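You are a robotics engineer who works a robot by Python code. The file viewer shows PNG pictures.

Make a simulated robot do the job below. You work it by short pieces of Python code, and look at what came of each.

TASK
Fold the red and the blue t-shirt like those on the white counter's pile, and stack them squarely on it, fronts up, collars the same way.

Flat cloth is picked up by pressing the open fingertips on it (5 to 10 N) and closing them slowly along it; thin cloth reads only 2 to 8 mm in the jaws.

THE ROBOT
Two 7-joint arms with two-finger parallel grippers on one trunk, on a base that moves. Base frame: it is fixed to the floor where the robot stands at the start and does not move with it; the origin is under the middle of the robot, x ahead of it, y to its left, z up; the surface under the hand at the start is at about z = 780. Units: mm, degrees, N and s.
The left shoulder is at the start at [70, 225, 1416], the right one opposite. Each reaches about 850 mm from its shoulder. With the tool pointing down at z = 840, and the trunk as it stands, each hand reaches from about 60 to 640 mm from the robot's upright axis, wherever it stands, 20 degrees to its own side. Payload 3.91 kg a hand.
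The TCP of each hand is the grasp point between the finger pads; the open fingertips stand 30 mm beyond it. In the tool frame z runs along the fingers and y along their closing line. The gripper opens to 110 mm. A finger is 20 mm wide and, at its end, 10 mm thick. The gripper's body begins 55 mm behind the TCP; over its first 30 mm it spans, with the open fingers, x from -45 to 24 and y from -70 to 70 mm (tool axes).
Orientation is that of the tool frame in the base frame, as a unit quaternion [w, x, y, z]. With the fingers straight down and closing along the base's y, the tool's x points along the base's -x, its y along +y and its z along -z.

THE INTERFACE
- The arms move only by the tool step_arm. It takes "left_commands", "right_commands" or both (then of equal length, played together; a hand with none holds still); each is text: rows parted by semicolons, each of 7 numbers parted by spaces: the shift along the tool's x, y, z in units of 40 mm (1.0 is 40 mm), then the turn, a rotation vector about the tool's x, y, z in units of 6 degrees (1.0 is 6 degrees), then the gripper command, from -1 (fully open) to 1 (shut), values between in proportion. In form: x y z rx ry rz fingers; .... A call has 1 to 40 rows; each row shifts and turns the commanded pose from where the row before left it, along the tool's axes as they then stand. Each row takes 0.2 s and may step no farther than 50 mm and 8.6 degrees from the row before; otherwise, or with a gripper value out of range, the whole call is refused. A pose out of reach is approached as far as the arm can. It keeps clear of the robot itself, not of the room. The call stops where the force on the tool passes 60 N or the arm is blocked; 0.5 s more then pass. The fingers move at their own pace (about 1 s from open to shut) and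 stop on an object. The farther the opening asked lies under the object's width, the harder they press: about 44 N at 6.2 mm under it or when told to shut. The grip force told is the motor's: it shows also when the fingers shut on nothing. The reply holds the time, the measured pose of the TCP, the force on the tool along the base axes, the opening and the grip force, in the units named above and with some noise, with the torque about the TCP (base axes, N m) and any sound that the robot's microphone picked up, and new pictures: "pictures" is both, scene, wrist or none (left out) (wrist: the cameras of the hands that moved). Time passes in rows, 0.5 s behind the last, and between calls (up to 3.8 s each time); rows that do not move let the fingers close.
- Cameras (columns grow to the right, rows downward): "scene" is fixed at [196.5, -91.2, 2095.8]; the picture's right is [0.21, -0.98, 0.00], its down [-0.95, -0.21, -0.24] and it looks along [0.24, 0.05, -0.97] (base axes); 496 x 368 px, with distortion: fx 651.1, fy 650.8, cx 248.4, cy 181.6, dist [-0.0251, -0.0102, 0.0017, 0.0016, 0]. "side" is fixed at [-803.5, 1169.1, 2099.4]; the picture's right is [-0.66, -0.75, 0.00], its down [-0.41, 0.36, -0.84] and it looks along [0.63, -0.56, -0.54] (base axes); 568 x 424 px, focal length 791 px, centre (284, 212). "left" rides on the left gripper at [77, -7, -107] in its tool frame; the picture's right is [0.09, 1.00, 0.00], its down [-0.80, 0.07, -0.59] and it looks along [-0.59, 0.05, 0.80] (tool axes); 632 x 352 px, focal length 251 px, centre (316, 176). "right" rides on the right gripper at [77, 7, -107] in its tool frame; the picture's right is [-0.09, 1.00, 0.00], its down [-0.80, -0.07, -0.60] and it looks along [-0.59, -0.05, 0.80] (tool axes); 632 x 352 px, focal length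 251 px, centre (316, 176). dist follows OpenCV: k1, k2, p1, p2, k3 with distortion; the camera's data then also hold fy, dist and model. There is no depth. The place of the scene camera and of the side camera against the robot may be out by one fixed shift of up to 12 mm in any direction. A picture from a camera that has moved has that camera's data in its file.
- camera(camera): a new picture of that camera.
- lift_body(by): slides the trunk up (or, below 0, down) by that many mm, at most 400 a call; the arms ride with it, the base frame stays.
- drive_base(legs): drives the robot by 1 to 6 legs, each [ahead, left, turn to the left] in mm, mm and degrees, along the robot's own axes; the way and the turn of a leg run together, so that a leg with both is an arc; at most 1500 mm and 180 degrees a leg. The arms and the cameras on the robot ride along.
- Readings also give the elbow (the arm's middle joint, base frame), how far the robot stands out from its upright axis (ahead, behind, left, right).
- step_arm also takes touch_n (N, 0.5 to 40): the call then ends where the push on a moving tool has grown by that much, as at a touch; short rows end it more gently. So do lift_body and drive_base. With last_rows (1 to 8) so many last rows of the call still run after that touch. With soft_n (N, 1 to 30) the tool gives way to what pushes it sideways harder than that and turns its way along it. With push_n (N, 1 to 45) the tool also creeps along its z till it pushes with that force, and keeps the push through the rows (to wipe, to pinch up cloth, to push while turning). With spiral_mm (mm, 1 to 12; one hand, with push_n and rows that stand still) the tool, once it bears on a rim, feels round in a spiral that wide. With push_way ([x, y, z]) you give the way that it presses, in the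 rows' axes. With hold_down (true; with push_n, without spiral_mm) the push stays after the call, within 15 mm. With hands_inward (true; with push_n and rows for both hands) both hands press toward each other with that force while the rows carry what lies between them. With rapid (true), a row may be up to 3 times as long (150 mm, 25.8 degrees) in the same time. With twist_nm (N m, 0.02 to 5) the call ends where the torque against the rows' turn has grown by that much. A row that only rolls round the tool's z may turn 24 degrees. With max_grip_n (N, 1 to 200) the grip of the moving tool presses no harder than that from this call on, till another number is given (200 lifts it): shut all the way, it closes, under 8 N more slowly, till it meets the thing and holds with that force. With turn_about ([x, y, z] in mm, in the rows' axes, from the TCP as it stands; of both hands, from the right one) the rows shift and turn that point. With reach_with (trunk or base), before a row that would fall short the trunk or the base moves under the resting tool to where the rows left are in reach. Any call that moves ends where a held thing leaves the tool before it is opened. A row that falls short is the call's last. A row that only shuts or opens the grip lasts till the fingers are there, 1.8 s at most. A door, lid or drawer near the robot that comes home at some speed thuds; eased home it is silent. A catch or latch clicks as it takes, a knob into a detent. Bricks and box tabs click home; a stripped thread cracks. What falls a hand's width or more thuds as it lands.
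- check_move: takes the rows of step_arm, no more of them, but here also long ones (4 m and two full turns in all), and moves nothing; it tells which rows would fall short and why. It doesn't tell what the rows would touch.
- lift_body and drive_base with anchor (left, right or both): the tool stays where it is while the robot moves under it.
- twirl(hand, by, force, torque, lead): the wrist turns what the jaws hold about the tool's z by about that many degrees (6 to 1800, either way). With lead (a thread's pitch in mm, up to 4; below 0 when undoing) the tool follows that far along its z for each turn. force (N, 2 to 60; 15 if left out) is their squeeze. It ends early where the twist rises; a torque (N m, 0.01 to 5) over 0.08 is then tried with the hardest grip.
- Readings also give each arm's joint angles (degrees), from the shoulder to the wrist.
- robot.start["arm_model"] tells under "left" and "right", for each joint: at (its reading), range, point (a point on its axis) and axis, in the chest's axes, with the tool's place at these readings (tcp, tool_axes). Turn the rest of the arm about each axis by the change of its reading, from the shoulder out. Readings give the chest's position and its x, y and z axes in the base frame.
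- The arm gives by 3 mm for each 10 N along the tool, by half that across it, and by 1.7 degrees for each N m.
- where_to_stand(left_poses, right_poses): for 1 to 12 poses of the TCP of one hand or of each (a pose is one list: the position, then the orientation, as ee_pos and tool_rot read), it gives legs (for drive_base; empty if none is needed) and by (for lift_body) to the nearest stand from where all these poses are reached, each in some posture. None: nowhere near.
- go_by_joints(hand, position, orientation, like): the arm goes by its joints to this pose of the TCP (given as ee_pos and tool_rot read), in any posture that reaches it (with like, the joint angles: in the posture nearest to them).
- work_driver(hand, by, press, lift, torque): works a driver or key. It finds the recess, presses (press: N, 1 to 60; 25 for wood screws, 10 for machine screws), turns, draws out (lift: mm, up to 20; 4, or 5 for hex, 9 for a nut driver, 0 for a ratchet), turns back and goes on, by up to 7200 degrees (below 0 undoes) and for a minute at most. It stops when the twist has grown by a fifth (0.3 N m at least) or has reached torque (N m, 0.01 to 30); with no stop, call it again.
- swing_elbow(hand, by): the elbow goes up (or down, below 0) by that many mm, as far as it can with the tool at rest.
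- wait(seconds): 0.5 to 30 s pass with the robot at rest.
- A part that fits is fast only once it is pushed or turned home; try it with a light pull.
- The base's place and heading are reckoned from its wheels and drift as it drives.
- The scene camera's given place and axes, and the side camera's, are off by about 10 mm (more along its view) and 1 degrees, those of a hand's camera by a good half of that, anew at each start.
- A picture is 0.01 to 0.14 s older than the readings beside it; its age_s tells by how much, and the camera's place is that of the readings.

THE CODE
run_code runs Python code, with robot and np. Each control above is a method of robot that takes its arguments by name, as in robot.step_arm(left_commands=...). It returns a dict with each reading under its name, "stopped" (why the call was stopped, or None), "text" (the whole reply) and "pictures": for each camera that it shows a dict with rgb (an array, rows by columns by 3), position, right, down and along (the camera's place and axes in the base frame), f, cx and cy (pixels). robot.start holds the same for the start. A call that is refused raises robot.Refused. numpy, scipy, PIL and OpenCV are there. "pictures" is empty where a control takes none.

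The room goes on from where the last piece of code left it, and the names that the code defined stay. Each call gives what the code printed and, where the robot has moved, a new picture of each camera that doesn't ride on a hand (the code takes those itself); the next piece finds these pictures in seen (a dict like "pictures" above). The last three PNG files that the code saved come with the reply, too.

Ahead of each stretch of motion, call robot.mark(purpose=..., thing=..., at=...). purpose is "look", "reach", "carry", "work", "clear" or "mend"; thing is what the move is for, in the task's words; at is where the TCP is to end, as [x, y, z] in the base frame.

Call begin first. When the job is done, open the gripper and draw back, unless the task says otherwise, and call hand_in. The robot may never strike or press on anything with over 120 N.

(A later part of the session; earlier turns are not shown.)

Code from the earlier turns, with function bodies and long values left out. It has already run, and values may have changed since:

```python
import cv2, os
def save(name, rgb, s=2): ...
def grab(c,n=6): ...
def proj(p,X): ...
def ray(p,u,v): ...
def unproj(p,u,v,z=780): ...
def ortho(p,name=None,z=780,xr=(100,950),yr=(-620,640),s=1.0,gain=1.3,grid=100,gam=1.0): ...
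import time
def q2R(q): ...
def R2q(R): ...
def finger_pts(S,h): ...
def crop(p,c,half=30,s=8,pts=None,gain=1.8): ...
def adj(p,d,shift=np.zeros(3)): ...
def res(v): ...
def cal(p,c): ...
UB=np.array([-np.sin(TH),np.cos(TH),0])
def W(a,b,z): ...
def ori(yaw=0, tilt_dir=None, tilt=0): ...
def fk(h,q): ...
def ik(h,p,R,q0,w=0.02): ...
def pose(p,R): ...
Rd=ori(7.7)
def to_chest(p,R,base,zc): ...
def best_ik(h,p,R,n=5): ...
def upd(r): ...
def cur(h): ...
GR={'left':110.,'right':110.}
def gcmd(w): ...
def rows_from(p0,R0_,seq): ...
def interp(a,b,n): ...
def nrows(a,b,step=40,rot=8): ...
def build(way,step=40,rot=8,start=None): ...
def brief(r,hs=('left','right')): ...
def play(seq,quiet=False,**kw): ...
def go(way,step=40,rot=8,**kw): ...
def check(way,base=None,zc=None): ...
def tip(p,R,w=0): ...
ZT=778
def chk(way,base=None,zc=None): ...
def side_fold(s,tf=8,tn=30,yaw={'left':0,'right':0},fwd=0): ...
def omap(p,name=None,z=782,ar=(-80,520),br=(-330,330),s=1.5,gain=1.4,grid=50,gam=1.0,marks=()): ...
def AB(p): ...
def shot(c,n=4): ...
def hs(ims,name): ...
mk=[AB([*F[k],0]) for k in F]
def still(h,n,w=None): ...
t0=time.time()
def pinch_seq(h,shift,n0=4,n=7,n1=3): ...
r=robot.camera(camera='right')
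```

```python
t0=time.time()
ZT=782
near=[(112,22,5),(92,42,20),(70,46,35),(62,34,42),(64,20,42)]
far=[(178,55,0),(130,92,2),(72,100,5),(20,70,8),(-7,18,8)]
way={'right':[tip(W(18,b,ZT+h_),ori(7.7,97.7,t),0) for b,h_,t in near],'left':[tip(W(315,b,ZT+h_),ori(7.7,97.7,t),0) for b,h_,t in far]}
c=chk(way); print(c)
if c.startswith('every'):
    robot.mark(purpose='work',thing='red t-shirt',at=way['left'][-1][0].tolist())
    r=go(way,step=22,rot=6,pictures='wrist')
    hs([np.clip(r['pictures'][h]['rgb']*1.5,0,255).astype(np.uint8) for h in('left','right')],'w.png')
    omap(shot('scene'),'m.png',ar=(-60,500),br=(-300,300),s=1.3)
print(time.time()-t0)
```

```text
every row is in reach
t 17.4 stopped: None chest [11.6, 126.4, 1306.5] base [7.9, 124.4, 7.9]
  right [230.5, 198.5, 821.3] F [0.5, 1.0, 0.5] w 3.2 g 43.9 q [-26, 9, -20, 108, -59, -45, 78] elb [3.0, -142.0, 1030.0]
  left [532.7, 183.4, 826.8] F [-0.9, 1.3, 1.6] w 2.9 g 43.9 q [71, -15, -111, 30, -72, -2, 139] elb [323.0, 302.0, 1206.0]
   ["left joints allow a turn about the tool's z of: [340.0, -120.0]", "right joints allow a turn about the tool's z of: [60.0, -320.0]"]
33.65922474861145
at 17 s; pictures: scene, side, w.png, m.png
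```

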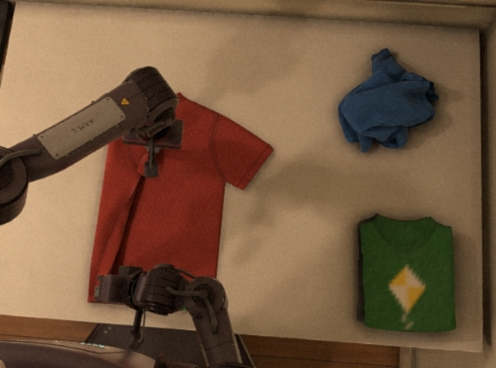

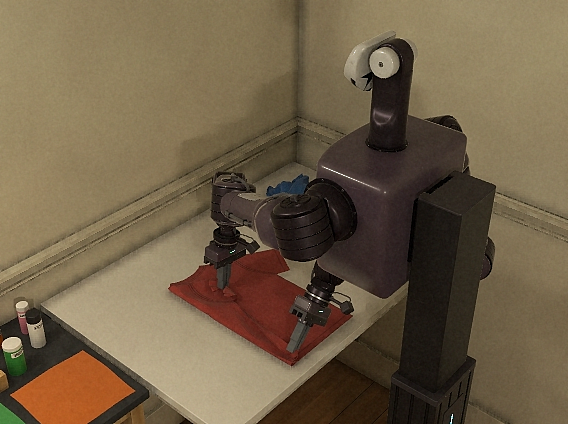

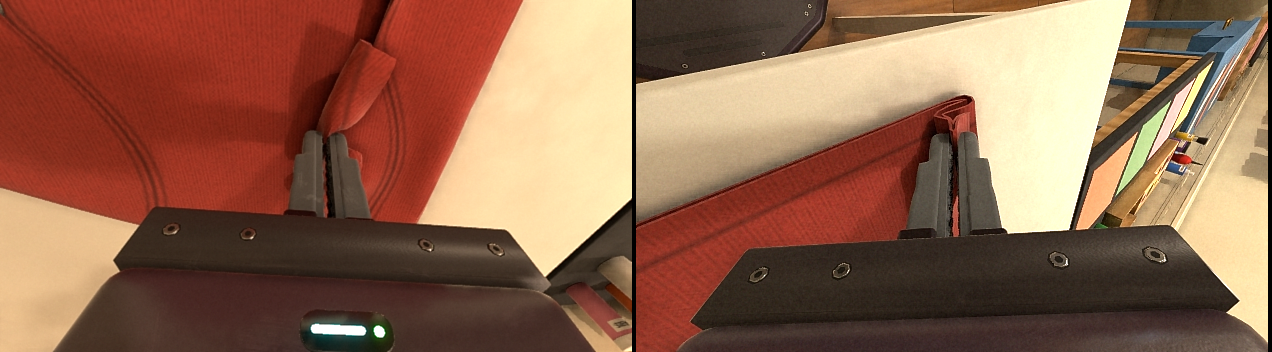

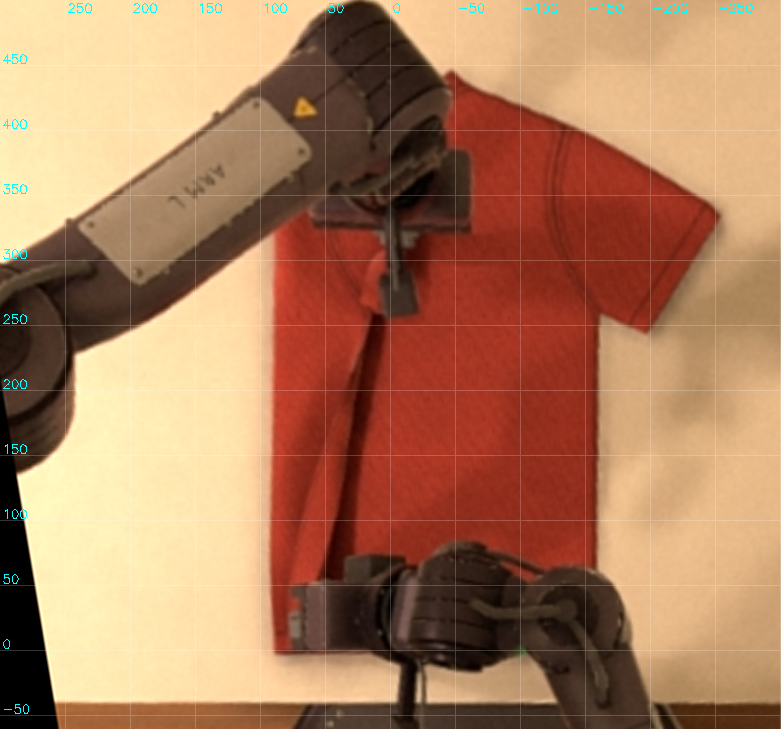

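```python
t0=time.time()
Rn=ori(7.7,97.7,42); Rf=ori(7.7,97.7,8)
way={'right':[tip(W(18,60,ZT+22),Rn,24),tip(W(18,40,ZT+24),Rn,30),tip(W(18,15,ZT+28),Rn,30),tip(W(25,-25,ZT+70),ori(7.7,97.7,25),40)],
     'left':[tip(W(315,-12,ZT+17),Rf,22),tip(W(315,-35,ZT+17),Rf,24),tip(W(315,-55,ZT+22),Rd,28),tip(W(305,-35,ZT+75),Rd,40)]}
c=chk(way); print(c)
seq=build(way,step=14,rot=6)
seq={h:seq[h][:1]*2+seq[h] for h in seq}
if c.startswith('every'):
    robot.mark(purpose='clear',thing='red t-shirt',at=way['left'][-1][0].tolist())
    r=play(seq,pictures='wrist')
    hs([np.clip(r['pictures'][h]['rgb']*1.5,0,255).astype(np.uint8) for h in('left','right')],'w.png')
    omap(shot('scene'),'m.png',ar=(-60,500),br=(-300,300),s=1.3)
print(time.time()-t0)
```

```text
every row is in reach
t 23.0 stopped: None chest [11.7, 126.3, 1305.5] base [7.9, 124.4, 7.9]
  right [248.2, 120.8, 878.6] F [0.2, 1.8, -0.5] w 41.0 g 0.1 q [-10, 27, -28, 125, -83, -52, 124] elb [97.0, -216.0, 1035.0]
  left [525.0, 162.5, 885.2] F [0.3, -0.1, 1.5] w 41.0 g 0.0 q [41, -14, -18, 47, -85, -88, 107] elb [258.0, 310.0, 1099.0]
   ["left joints allow a turn about the tool's z of: [270.0, 0.0]", "right joints allow a turn about the tool's z of: [50.0, -310.0]"]
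18.040998935699463
at 23 s; pictures: scene, side, w.png, m.png
```

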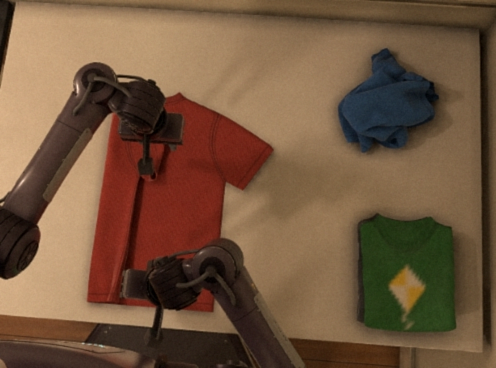

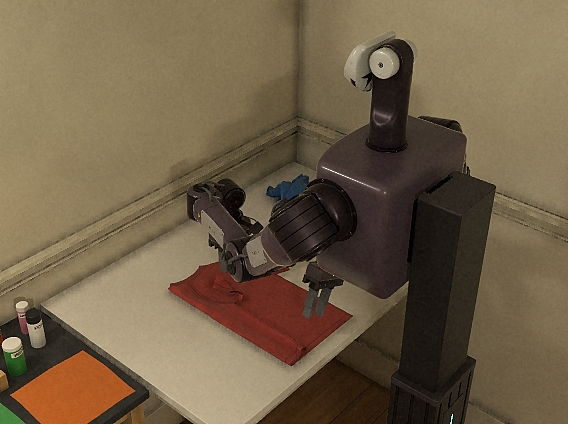

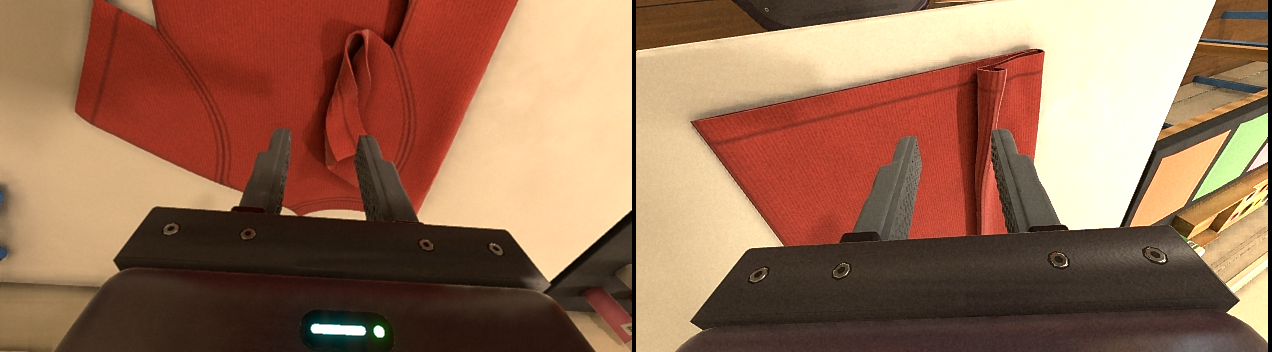

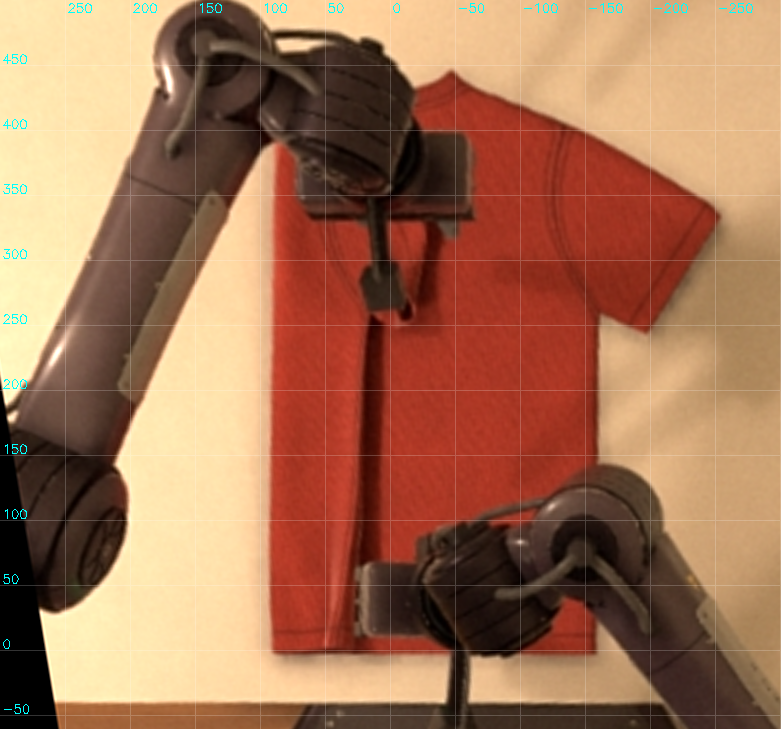

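```python
def zoom(p,box,s=4,gain=1.6):
    u0,v0,u1,v1=box; return cv2.resize(np.clip(p['rgb'][v0:v1,u0:u1]*gain,0,255).astype(np.uint8),None,fx=s,fy=s,interpolation=cv2.INTER_CUBIC)
pl,pr,ps=shot('left'),shot('right'),shot('side',8)
hs([zoom(pl,(290,0,460,220)),zoom(pr,(290,30,460,240))],'w.png')
hs([zoom(ps,(160,250,340,375),7)],'s.png')
hs([omap(pl,z=790,ar=(200,450),br=(-100,120),s=3),omap(pr,z=790,ar=(-30,220),br=(-100,120),s=3)],'m.png')
```

```text
at 23 s; pictures: w.png, s.png, m.png
```

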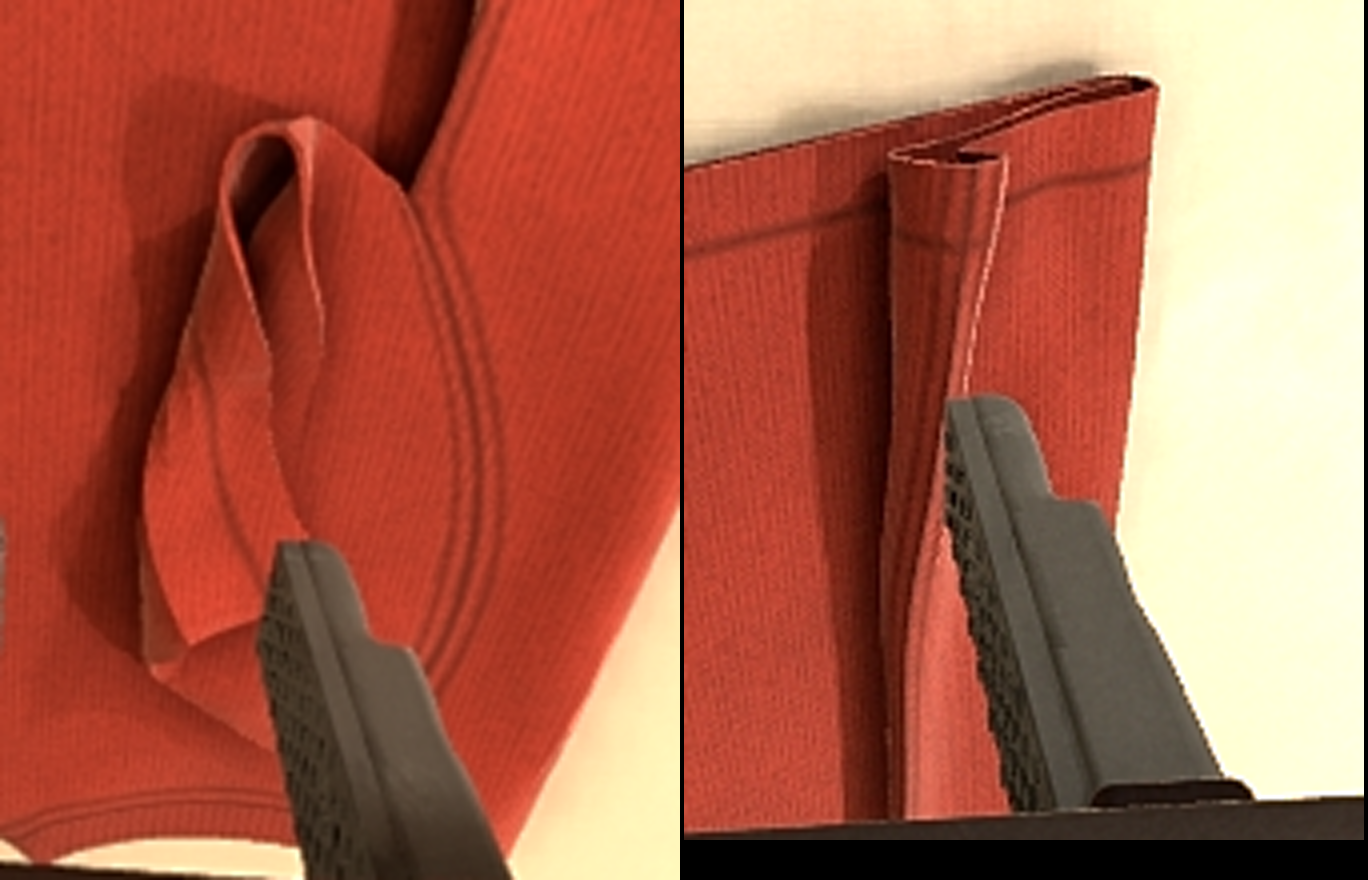

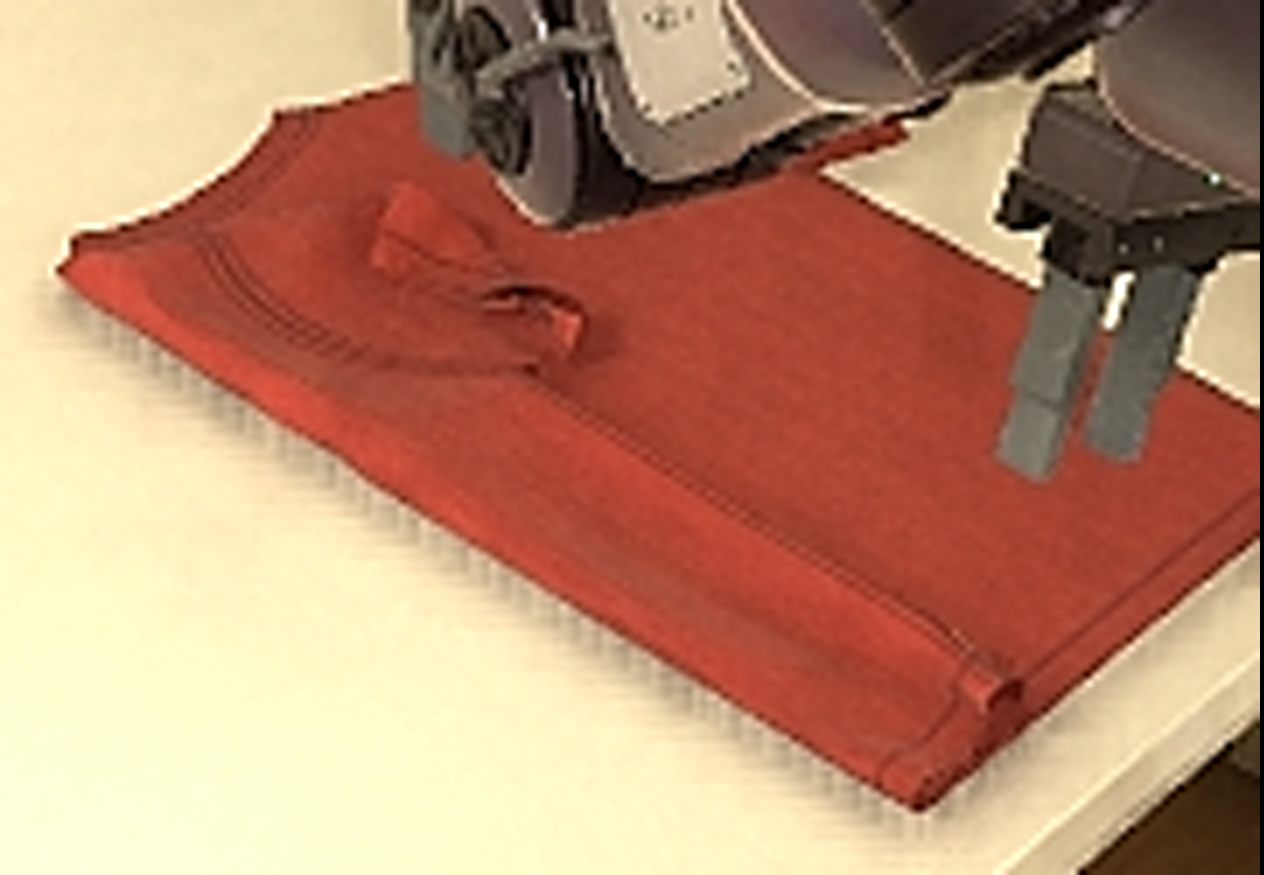

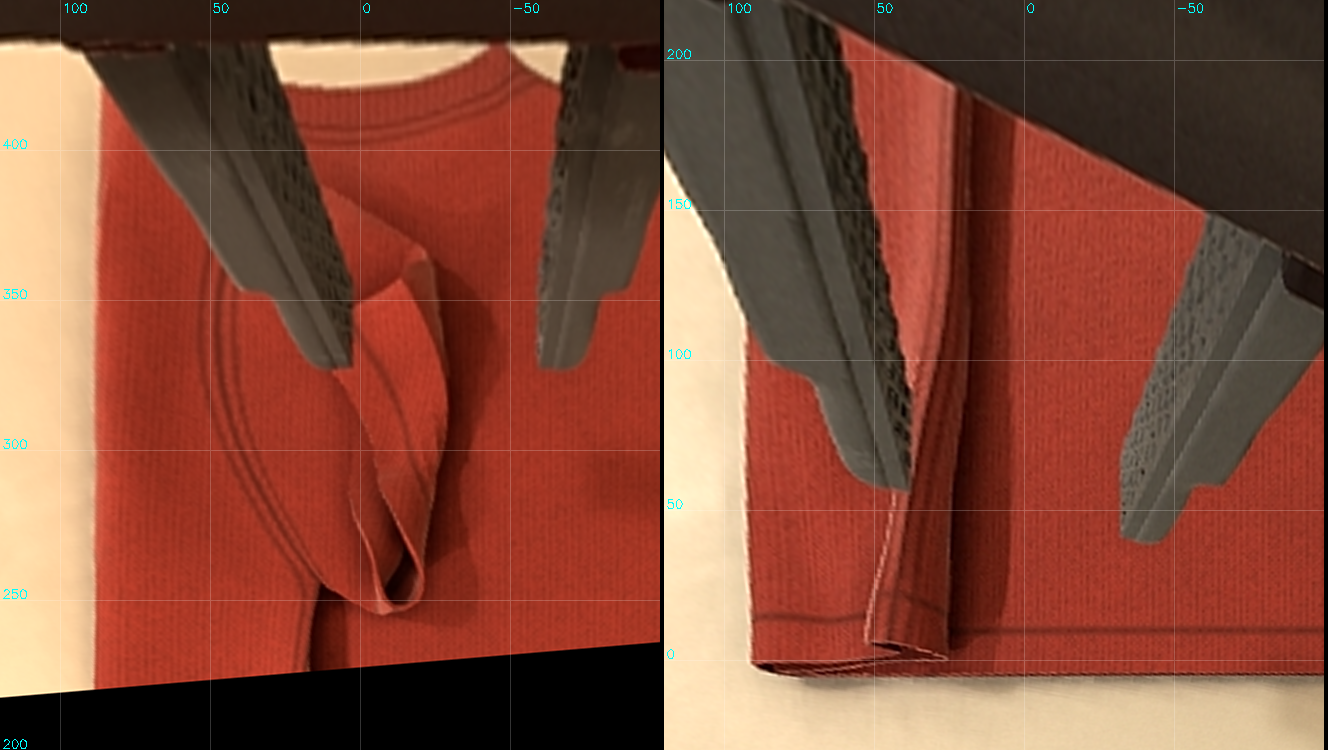

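```python
t0=time.time()
Rn=ori(7.7,97.7,20); Rl=ori(7.7-90)
way={'right':[tip(W(22,55,ZT+50),Rn,10),tip(W(22,72,ZT+22),Rn,6),tip(W(22,66,ZT+11),Rn,6),tip(W(22,5,ZT+9),Rn,6),tip(W(30,-20,ZT+45),Rn,6)],
     'left':[tip(W(312,25,ZT+55),ori(7.7-65),35),tip(W(312,40,ZT+22),Rl,35),tip(W(312,32,ZT+9),Rl,35),tip(W(316,-68,ZT+6),Rl,35),tip(W(312,-72,ZT+45),Rl,35)]}
c=chk(way); print(c)
if c.startswith('every'):
    robot.mark(purpose='work',thing='red t-shirt',at=way['left'][-1][0].tolist())
    r=go(way,step=18,rot=8,pictures='wrist')
    hs([np.clip(r['pictures'][h]['rgb']*1.5,0,255).astype(np.uint8) for h in('left','right')],'w.png')
    hs([zoom(shot('side'),(160,250,340,375),7)],'s.png')
print(time.time()-t0)
```

```text
every row is in reach
t 28.1 stopped: None chest [12.1, 125.8, 1306.0] base [7.9, 124.4, 7.9]
  right [253.2, 127.2, 855.5] F [-0.5, 2.3, -0.6] w 6.1 g 0.0 q [8, 36, -52, 120, -72, -50, 133] elb [179.0, -242.0, 1059.0]
  left [537.4, 123.9, 857.4] F [1.1, -0.3, 1.5] w 34.9 g 0.0 q [45, -15, -31, 39, -64, -77, 6] elb [270.0, 303.0, 1115.0]
   ["left joints allow a turn about the tool's z of: [250.0, 0.0]", "right joints allow a turn about the tool's z of: [50.0, -350.0]"]
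11.026065111160278
at 28 s; pictures: scene, side, w.png, s.png
```

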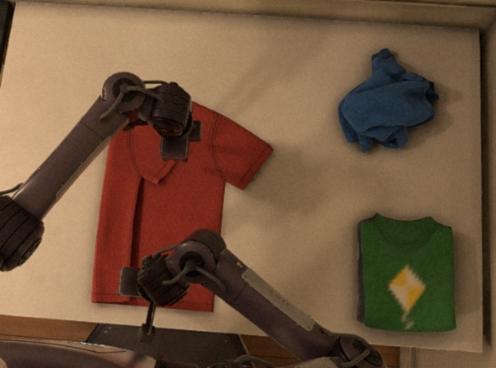

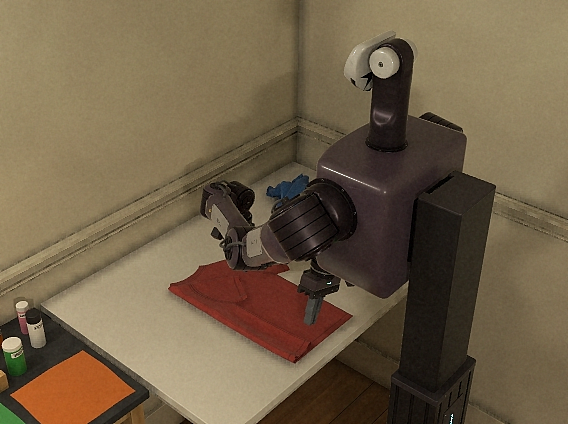

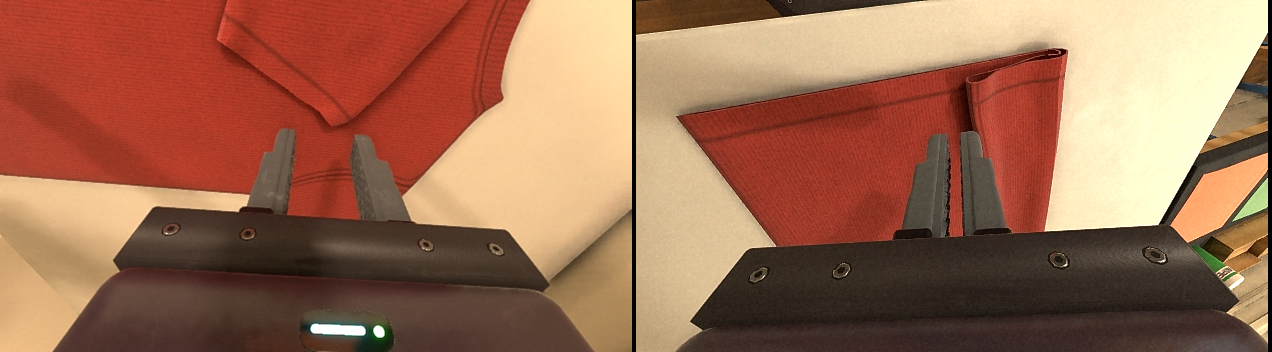

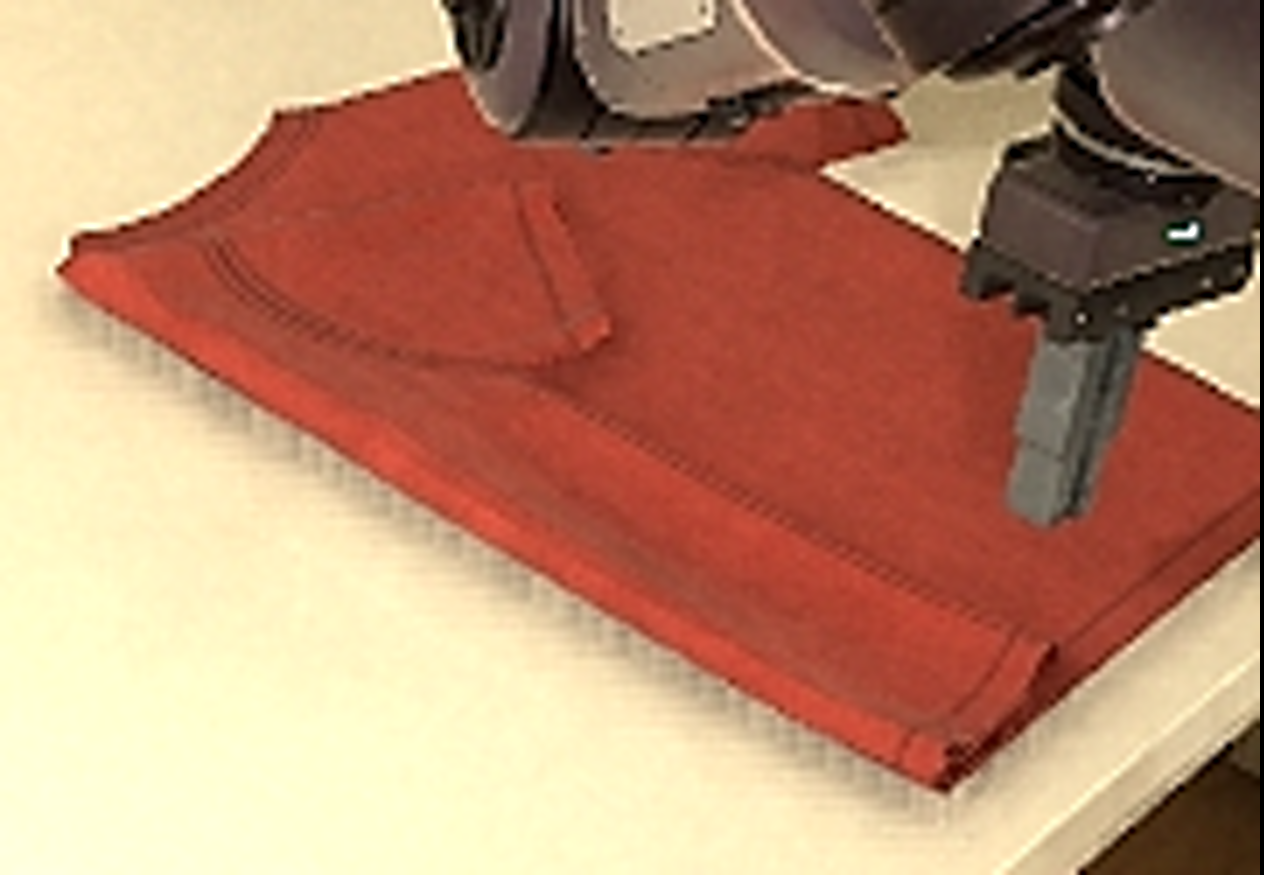

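```python
hs([omap(shot('scene',8),z=786,ar=(-60,500),br=(-300,200),s=1.5),omap(shot('right'),z=786,ar=(-30,220),br=(-200,120),s=2)],'m.png')
def fold2(yl,tn=40,tf=8):
    Rl=ori(7.7+yl)
    near=[(-134,50,0),(-134,0,0),(-120,0,0),(-108,22,5),(-88,42,20),(-62,46,35),(-50,34,tn),(-52,18,tn),(-45,14,tn),(10,12,tn),(10,50,20)]
    far=[(-215,50,0),(-215,0,0),(-200,0,0),(-178,55,0),(-130,92,2),(-62,100,5),(-5,70,tf),(25,20,tf),(30,14,tf),(85,12,0),(60,50,0)]
    return {'left':[tip(W(170,60,ZT+80),ori(7.7+(yl-90)/2),34)]+[tip(W(18,b,ZT+h_),ori(7.7+yl,-82.3,t),0) for b,h_,t in near],
            'right':[tip(W(170,-190,ZT+80),Rd,34)]+[tip(W(315,b,ZT+h_),ori(7.7,-82.3,t),0) for b,h_,t in far]}
for yl in (-180,0): print(yl,chk(fold2(yl)))
```

```text
-180 right hand would fall short: row 10, 11 (row 10: the arm would meet the robot's body; short by 6.0 mm and 0.0 degrees; the last pose is in reach with 
0 left hand would fall short: row 2, 3, 4, 5 (row 2: joint 5, 7 at its end (1 is at the shoulder); short by 69.0 mm and 13.0 degrees | right hand would fall short: row 10, 11 (row 10: the arm would meet the robot's body; short by 6.0 mm and 0.0 degrees; the last pose is in reach with
at 28 s; pictures: scene, side, m.png
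```

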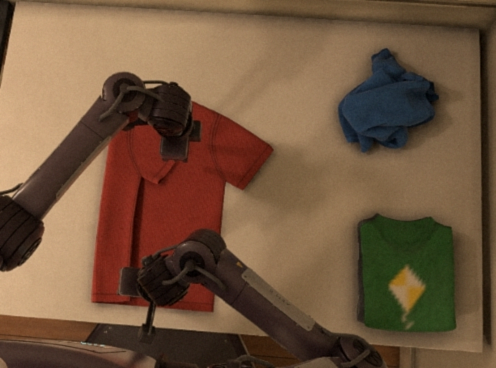

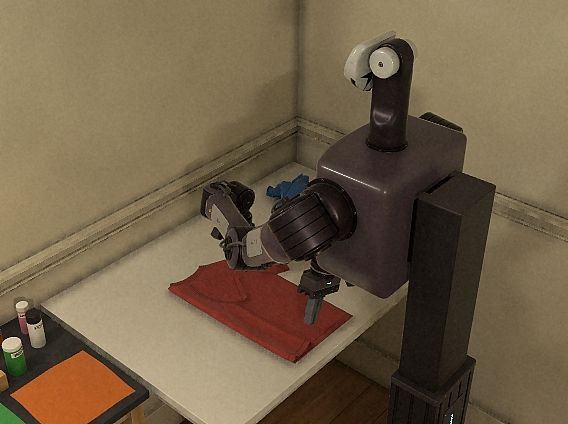

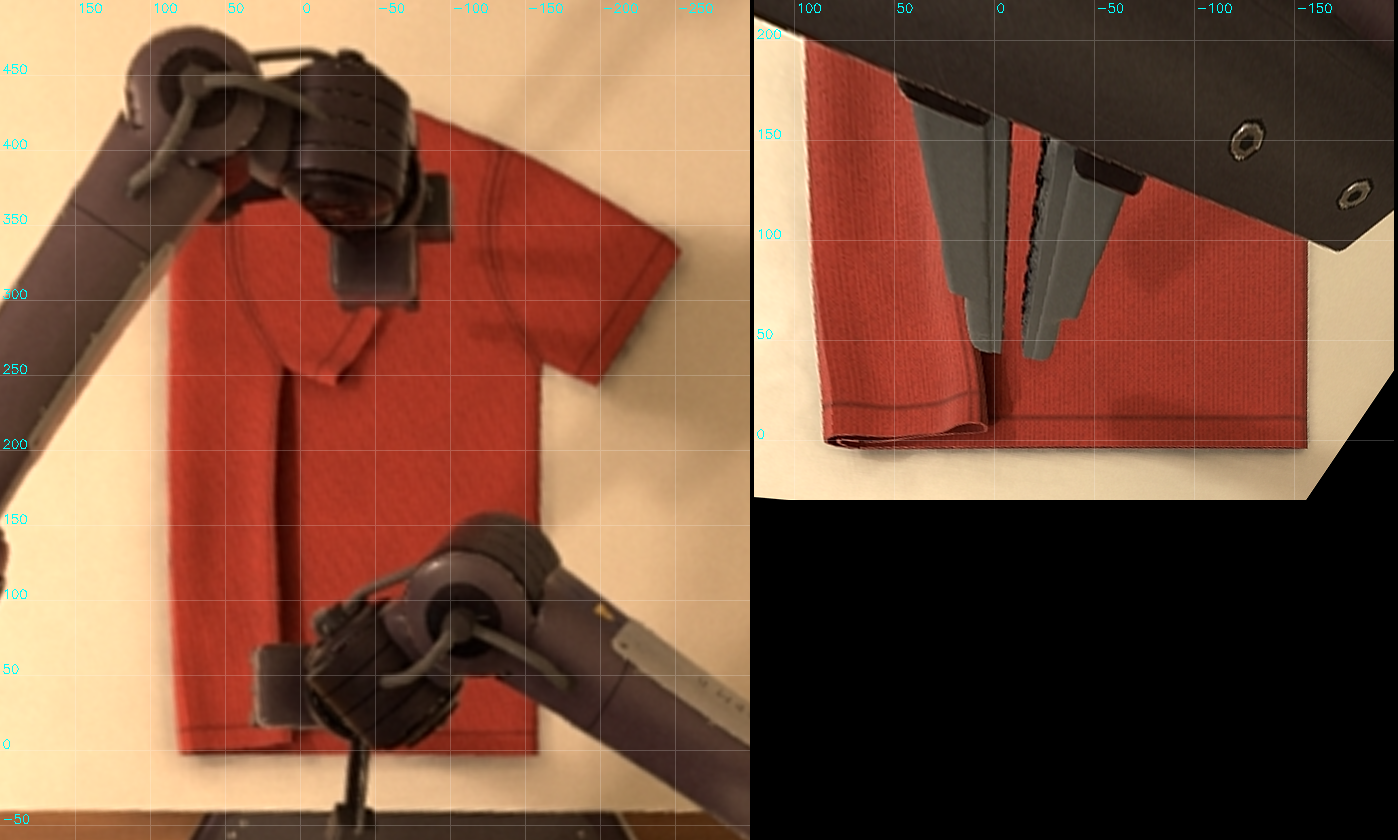

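```python
t0=time.time()
Rl=ori(7.7-180)
way={'left':[tip(W(200,50,ZT+75),ori(7.7-130),30),tip(W(40,-90,ZT+55),Rl,30),tip(W(16,-139,ZT+35),Rl,30)],
     'right':[tip(W(130,-190,ZT+75),Rd,34),tip(W(290,-219,ZT+55),Rd,34),tip(W(316,-219,ZT+35),Rd,34)]}
c=chk(way); print(c)
if c.startswith('every'):
    robot.mark(purpose='reach',thing='red t-shirt',at=W(316,-219,812).tolist())
    r=go(way,step=40,rot=8)
    hs([omap(shot('left'),z=783,ar=(-60,160),br=(-250,0),s=2.6,marks=[(16,-124),(16,-154)]),omap(shot('right'),z=783,ar=(220,440),br=(-320,-70),s=2.6,marks=[(316,-202),(316,-236)])],'m.png')
print(time.time()-t0)
```

```text
every row is in reach
t 33.4 stopped: None chest [13.3, 125.2, 1305.1] base [7.9, 124.4, 7.9]
  left [252.8, 19.9, 847.2] F [0.1, 1.9, 1.2] w 28.8 g 0.0 q [72, -20, -116, 87, -69, -16, 17] elb [320.0, 279.0, 1213.0]
  right [562.1, -19.1, 847.1] F [-1.0, 0.1, -0.6] w 34.2 g 0.1 q [67, 35, -89, 70, -71, -13, 123] elb [364.0, -208.0, 1205.0]
   ["left joints allow a turn about the tool's z of: [0.0, -160.0]", "right joints allow a turn about the tool's z of: [60.0, -320.0]"]
4.854072332382202
at 33 s; pictures: scene, side, m.png
```

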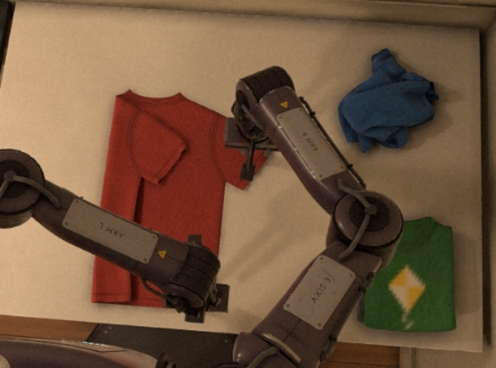

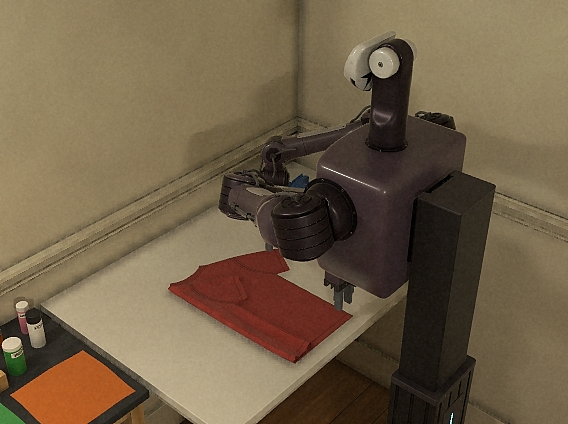

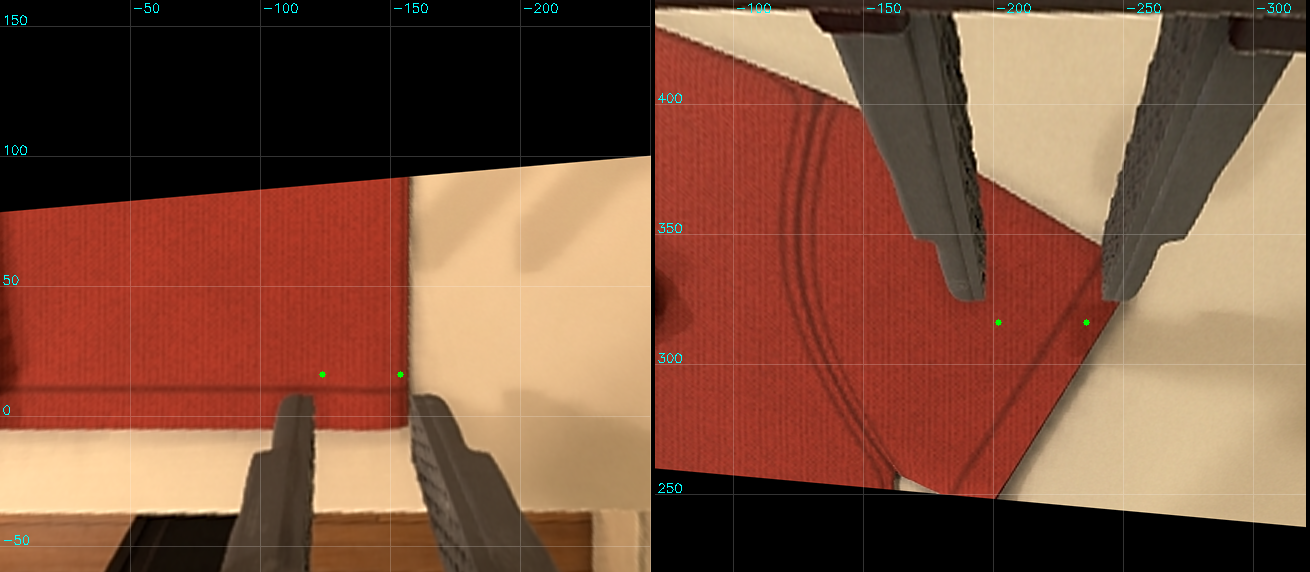

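```python
t0=time.time()
robot.mark(purpose='reach',thing='red t-shirt',at=W(316,-203,812).tolist())
r=go({'left':[tip(W(14,-138,784),Rl,30)],'right':[tip(W(316,-219,784),Rd,34)]},step=20,quiet=True)
r=play({'left':pinch_seq('left',15*UB,n0=4,n=6),'right':pinch_seq('right',17*UB,n0=4,n=6)},push_n=8,pictures='wrist')
hs([cv2.resize(np.clip(r['pictures'][h]['rgb'][0:260,150:480]*1.5,0,255).astype(np.uint8),None,fx=2,fy=2) for h in('left','right')],'w.png')
omap(shot('scene',6),'m.png',z=786,ar=(-60,500),br=(-300,200),s=1.5)
print(AB(cur('left')[0]),AB(cur('right')[0]),time.time()-t0)
```

```text
t 37.4 stopped: None chest [11.5, 125.3, 1305.5] base [7.9, 124.4, 7.9]
  left [249.2, 33.0, 811.9] F [-0.1, -2.3, 7.6] w 3.6 g 43.7 q [65, -16, -117, 84, -68, -22, 11] elb [311.0, 297.0, 1178.0]
  right [559.5, -4.9, 812.8] F [-0.9, -3.7, 9.3] w 3.2 g 44.0 q [64, 31, -90, 64, -67, -15, 121] elb [365.0, -188.0, 1188.0]
   ["left joints allow a turn about the tool's z of: [40.0, -170.0]", "right joints allow a turn about the tool's z of: [60.0, -320.0]"]
[  14.07156162 -124.3062394   811.9       ] [ 316.49557206 -203.440416    812.8       ] 24.823700428009033
at 38 s; pictures: scene, side, w.png, m.png
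```

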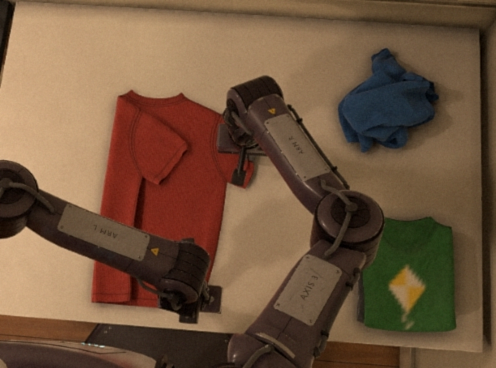

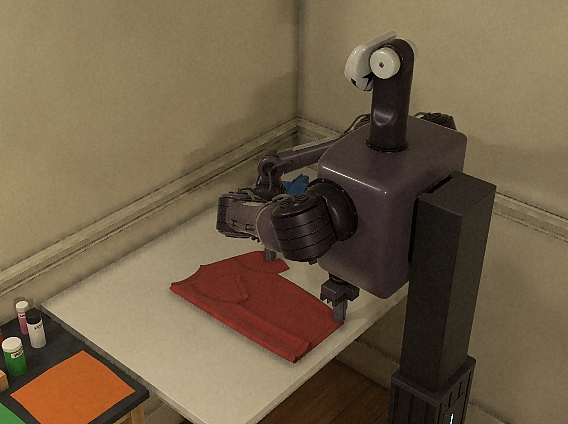

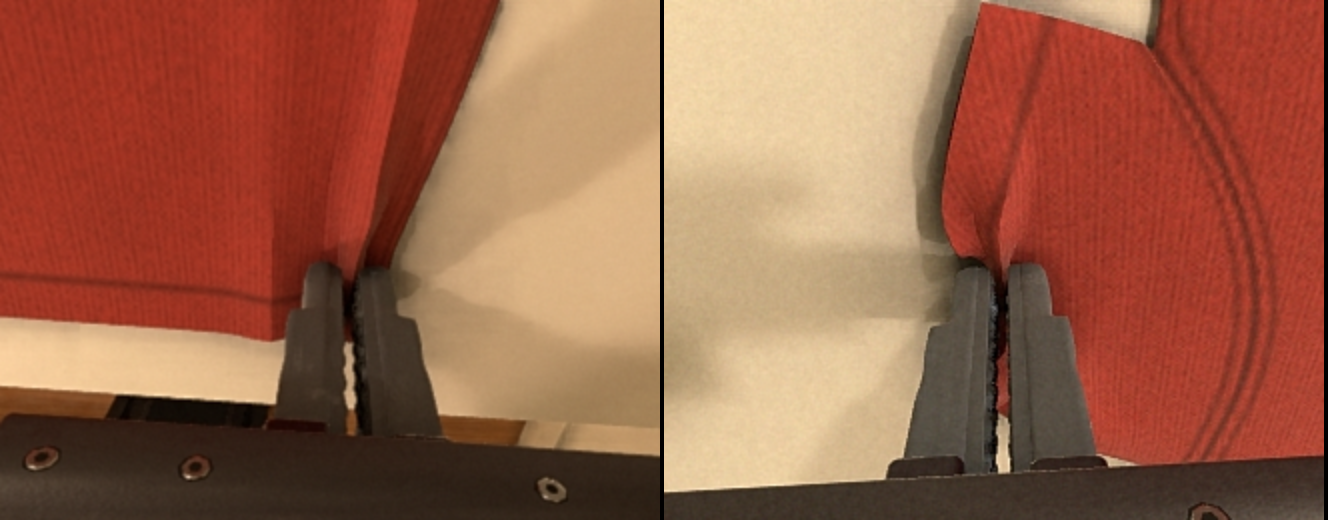

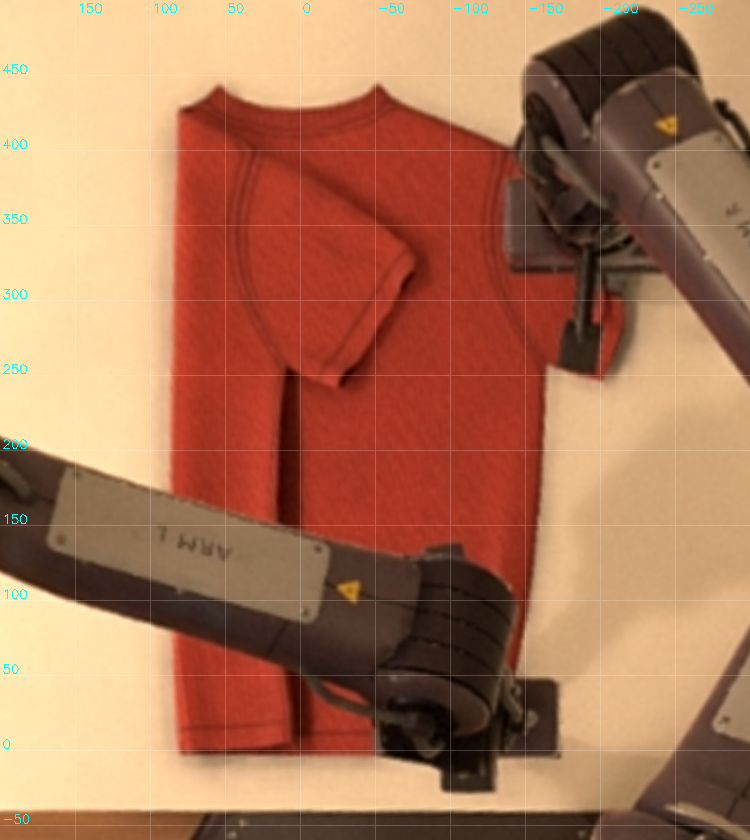

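```python
t0=time.time()
near=[(-113,22,5),(-92,42,15),(-68,45,25),(-57,33,28),(-59,18,28)]
far=[(-183,55,0),(-132,96,2),(-68,106,4),(-12,75,5),(12,21,5)]
way={'left':[tip(W(14,b,ZT+h_),ori(7.7-180,-82.3,t),0) for b,h_,t in near],'right':[tip(W(316,b,ZT+h_),ori(7.7,-82.3,t),0) for b,h_,t in far]}
def otip(p,R,w,d):
    # pose that puts the fingertip lying toward direction d at p
    y=R.apply([0,1,0]); y=y*np.sign(y@d); return (np.array(p)-y*(w/2+4)-R.apply([0,0,30]),R,w)
rel={'left':[otip(W(14,-88,ZT+20),ori(7.7-180,-82.3,5),46,-UB),otip(W(16,-82,ZT+9),ori(7.7-180,-82.3,-16),46,-UB),otip(W(18,-18,ZT+7),ori(7.7-180,-82.3,-16),40,-UB),otip(W(20,-14,ZT+45),ori(7.7-180,-82.3,-10),40,-UB)],
     'right':[otip(W(314,-24,ZT+22),ori(7.7,-82.3,-2),60,-UB),otip(W(312,-20,ZT+13),ori(7.7,-82.3,-12),60,-UB),otip(W(322,70,ZT+12),ori(7.7,-82.3,-16),40,-UB),otip(W(320,66,ZT+50),ori(7.7,-82.3,-16),40,-UB)]}
c=chk({h:way[h]+rel[h] for h in way}); print(c)
if c.startswith('every'):
    robot.mark(purpose='work',thing='red t-shirt',at=way['right'][-1][0].tolist())
    r=go(way,step=22,rot=6,pictures='wrist')
    hs([np.clip(r['pictures'][h]['rgb']*1.5,0,255).astype(np.uint8) for h in('left','right')],'w.png')
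    omap(shot('scene'),'m.png',z=786,ar=(-60,500),br=(-200,200),s=1.5)
print(time.time()-t0)
```

```text
every row is in reach
t 41.8 stopped: None chest [12.7, 128.6, 1305.6] base [7.9, 124.4, 7.9]
  left [238.7, 113.4, 824.4] F [-0.9, 2.2, 2.0] w 3.6 g 43.7 q [68, 22, -126, 114, -22, -31, -22] elb [288.0, 492.0, 1187.0]
  right [529.6, 211.7, 830.1] F [0.0, -0.4, 0.4] w 3.2 g 44.1 q [73, -9, -110, 40, -70, -1, 142] elb [374.0, 18.0, 1212.0]
   ["left joints allow a turn about the tool's z of: [170.0, -310.0]", "right joints allow a turn about the tool's z of: [110.0, -340.0]"]
41.4832022190094
at 42 s; pictures: scene, side, w.png, m.png
```

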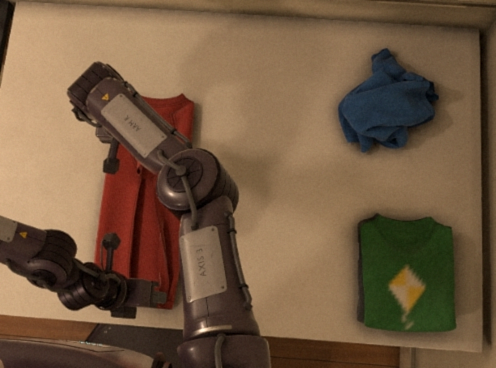

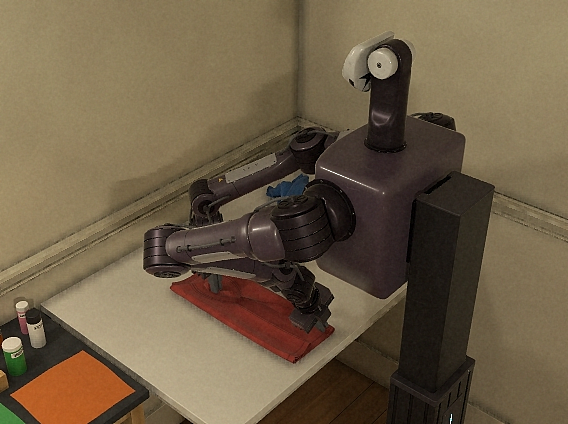

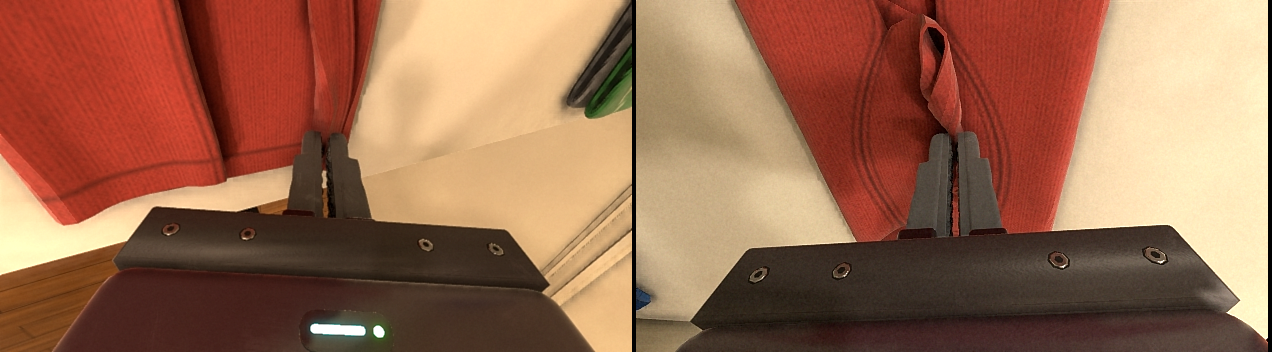

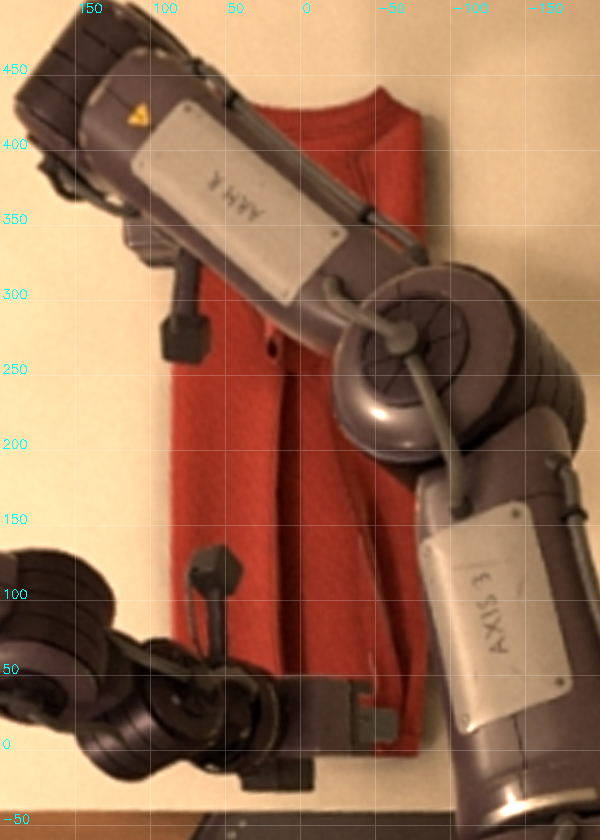

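```python
t0=time.time()
pre={'left':[tip(W(14,-68,ZT+16),ori(7.7-180,-82.3,28),0)],'right':[tip(W(316,5,ZT+20),ori(7.7,-82.3,5),0)]}
rel['left'][0]=otip(W(14,-96,ZT+22),ori(7.7-180,-82.3,5),46,-UB); rel['left'][1]=otip(W(16,-84,ZT+12),ori(7.7-180,-82.3,-16),46,-UB); rel['left'][2]=otip(W(18,-18,ZT+9),ori(7.7-180,-82.3,-16),40,-UB)
rel['right'][0]=otip(W(314,-29,ZT+22),ori(7.7,-82.3,-2),60,-UB)
s1=build(pre,step=5); st={h:pre[h][-1] for h in pre}
s2={h:[(st[h][0],st[h][1],w) for w in (16,24,28)] for h in pre}; st={h:s2[h][-1] for h in pre}
s3=build(rel,step=16,rot=7,start=st)
robot.mark(purpose='work',thing='red t-shirt',at=rel['right'][-1][0].tolist())
r=play({h:s1[h]+s2[h]+s3[h] for h in pre},pictures='wrist')
hs([np.clip(r['pictures'][h]['rgb']*1.5,0,255).astype(np.uint8) for h in('left','right')],'w.png')
hs([omap(shot('scene'),z=786,ar=(-60,500),br=(-200,200),s=1.5),zoom(shot('side'),(160,250,340,375),5)],'m.png')
print(time.time()-t0)
```

```text
t 56.4 stopped: None chest [13.0, 128.0, 1305.3] base [7.9, 124.4, 7.9]
  left [237.7, 161.5, 858.9] F [0.8, 0.5, 0.9] w 39.6 g 0.1 q [82, -5, -122, 109, -70, -15, 24] elb [341.0, 359.0, 1251.0]
  right [524.0, 276.3, 866.5] F [0.0, 0.4, -1.1] w 40.3 g 0.1 q [73, 0, -101, 53, -59, 3, 143] elb [389.0, -27.0, 1216.0]
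   ["left joints allow a turn about the tool's z of: [140.0, -150.0]", "right joints allow a turn about the tool's z of: [80.0, -350.0]"]
53.02422118186951
at 56 s; pictures: scene, side, w.png, m.png
```

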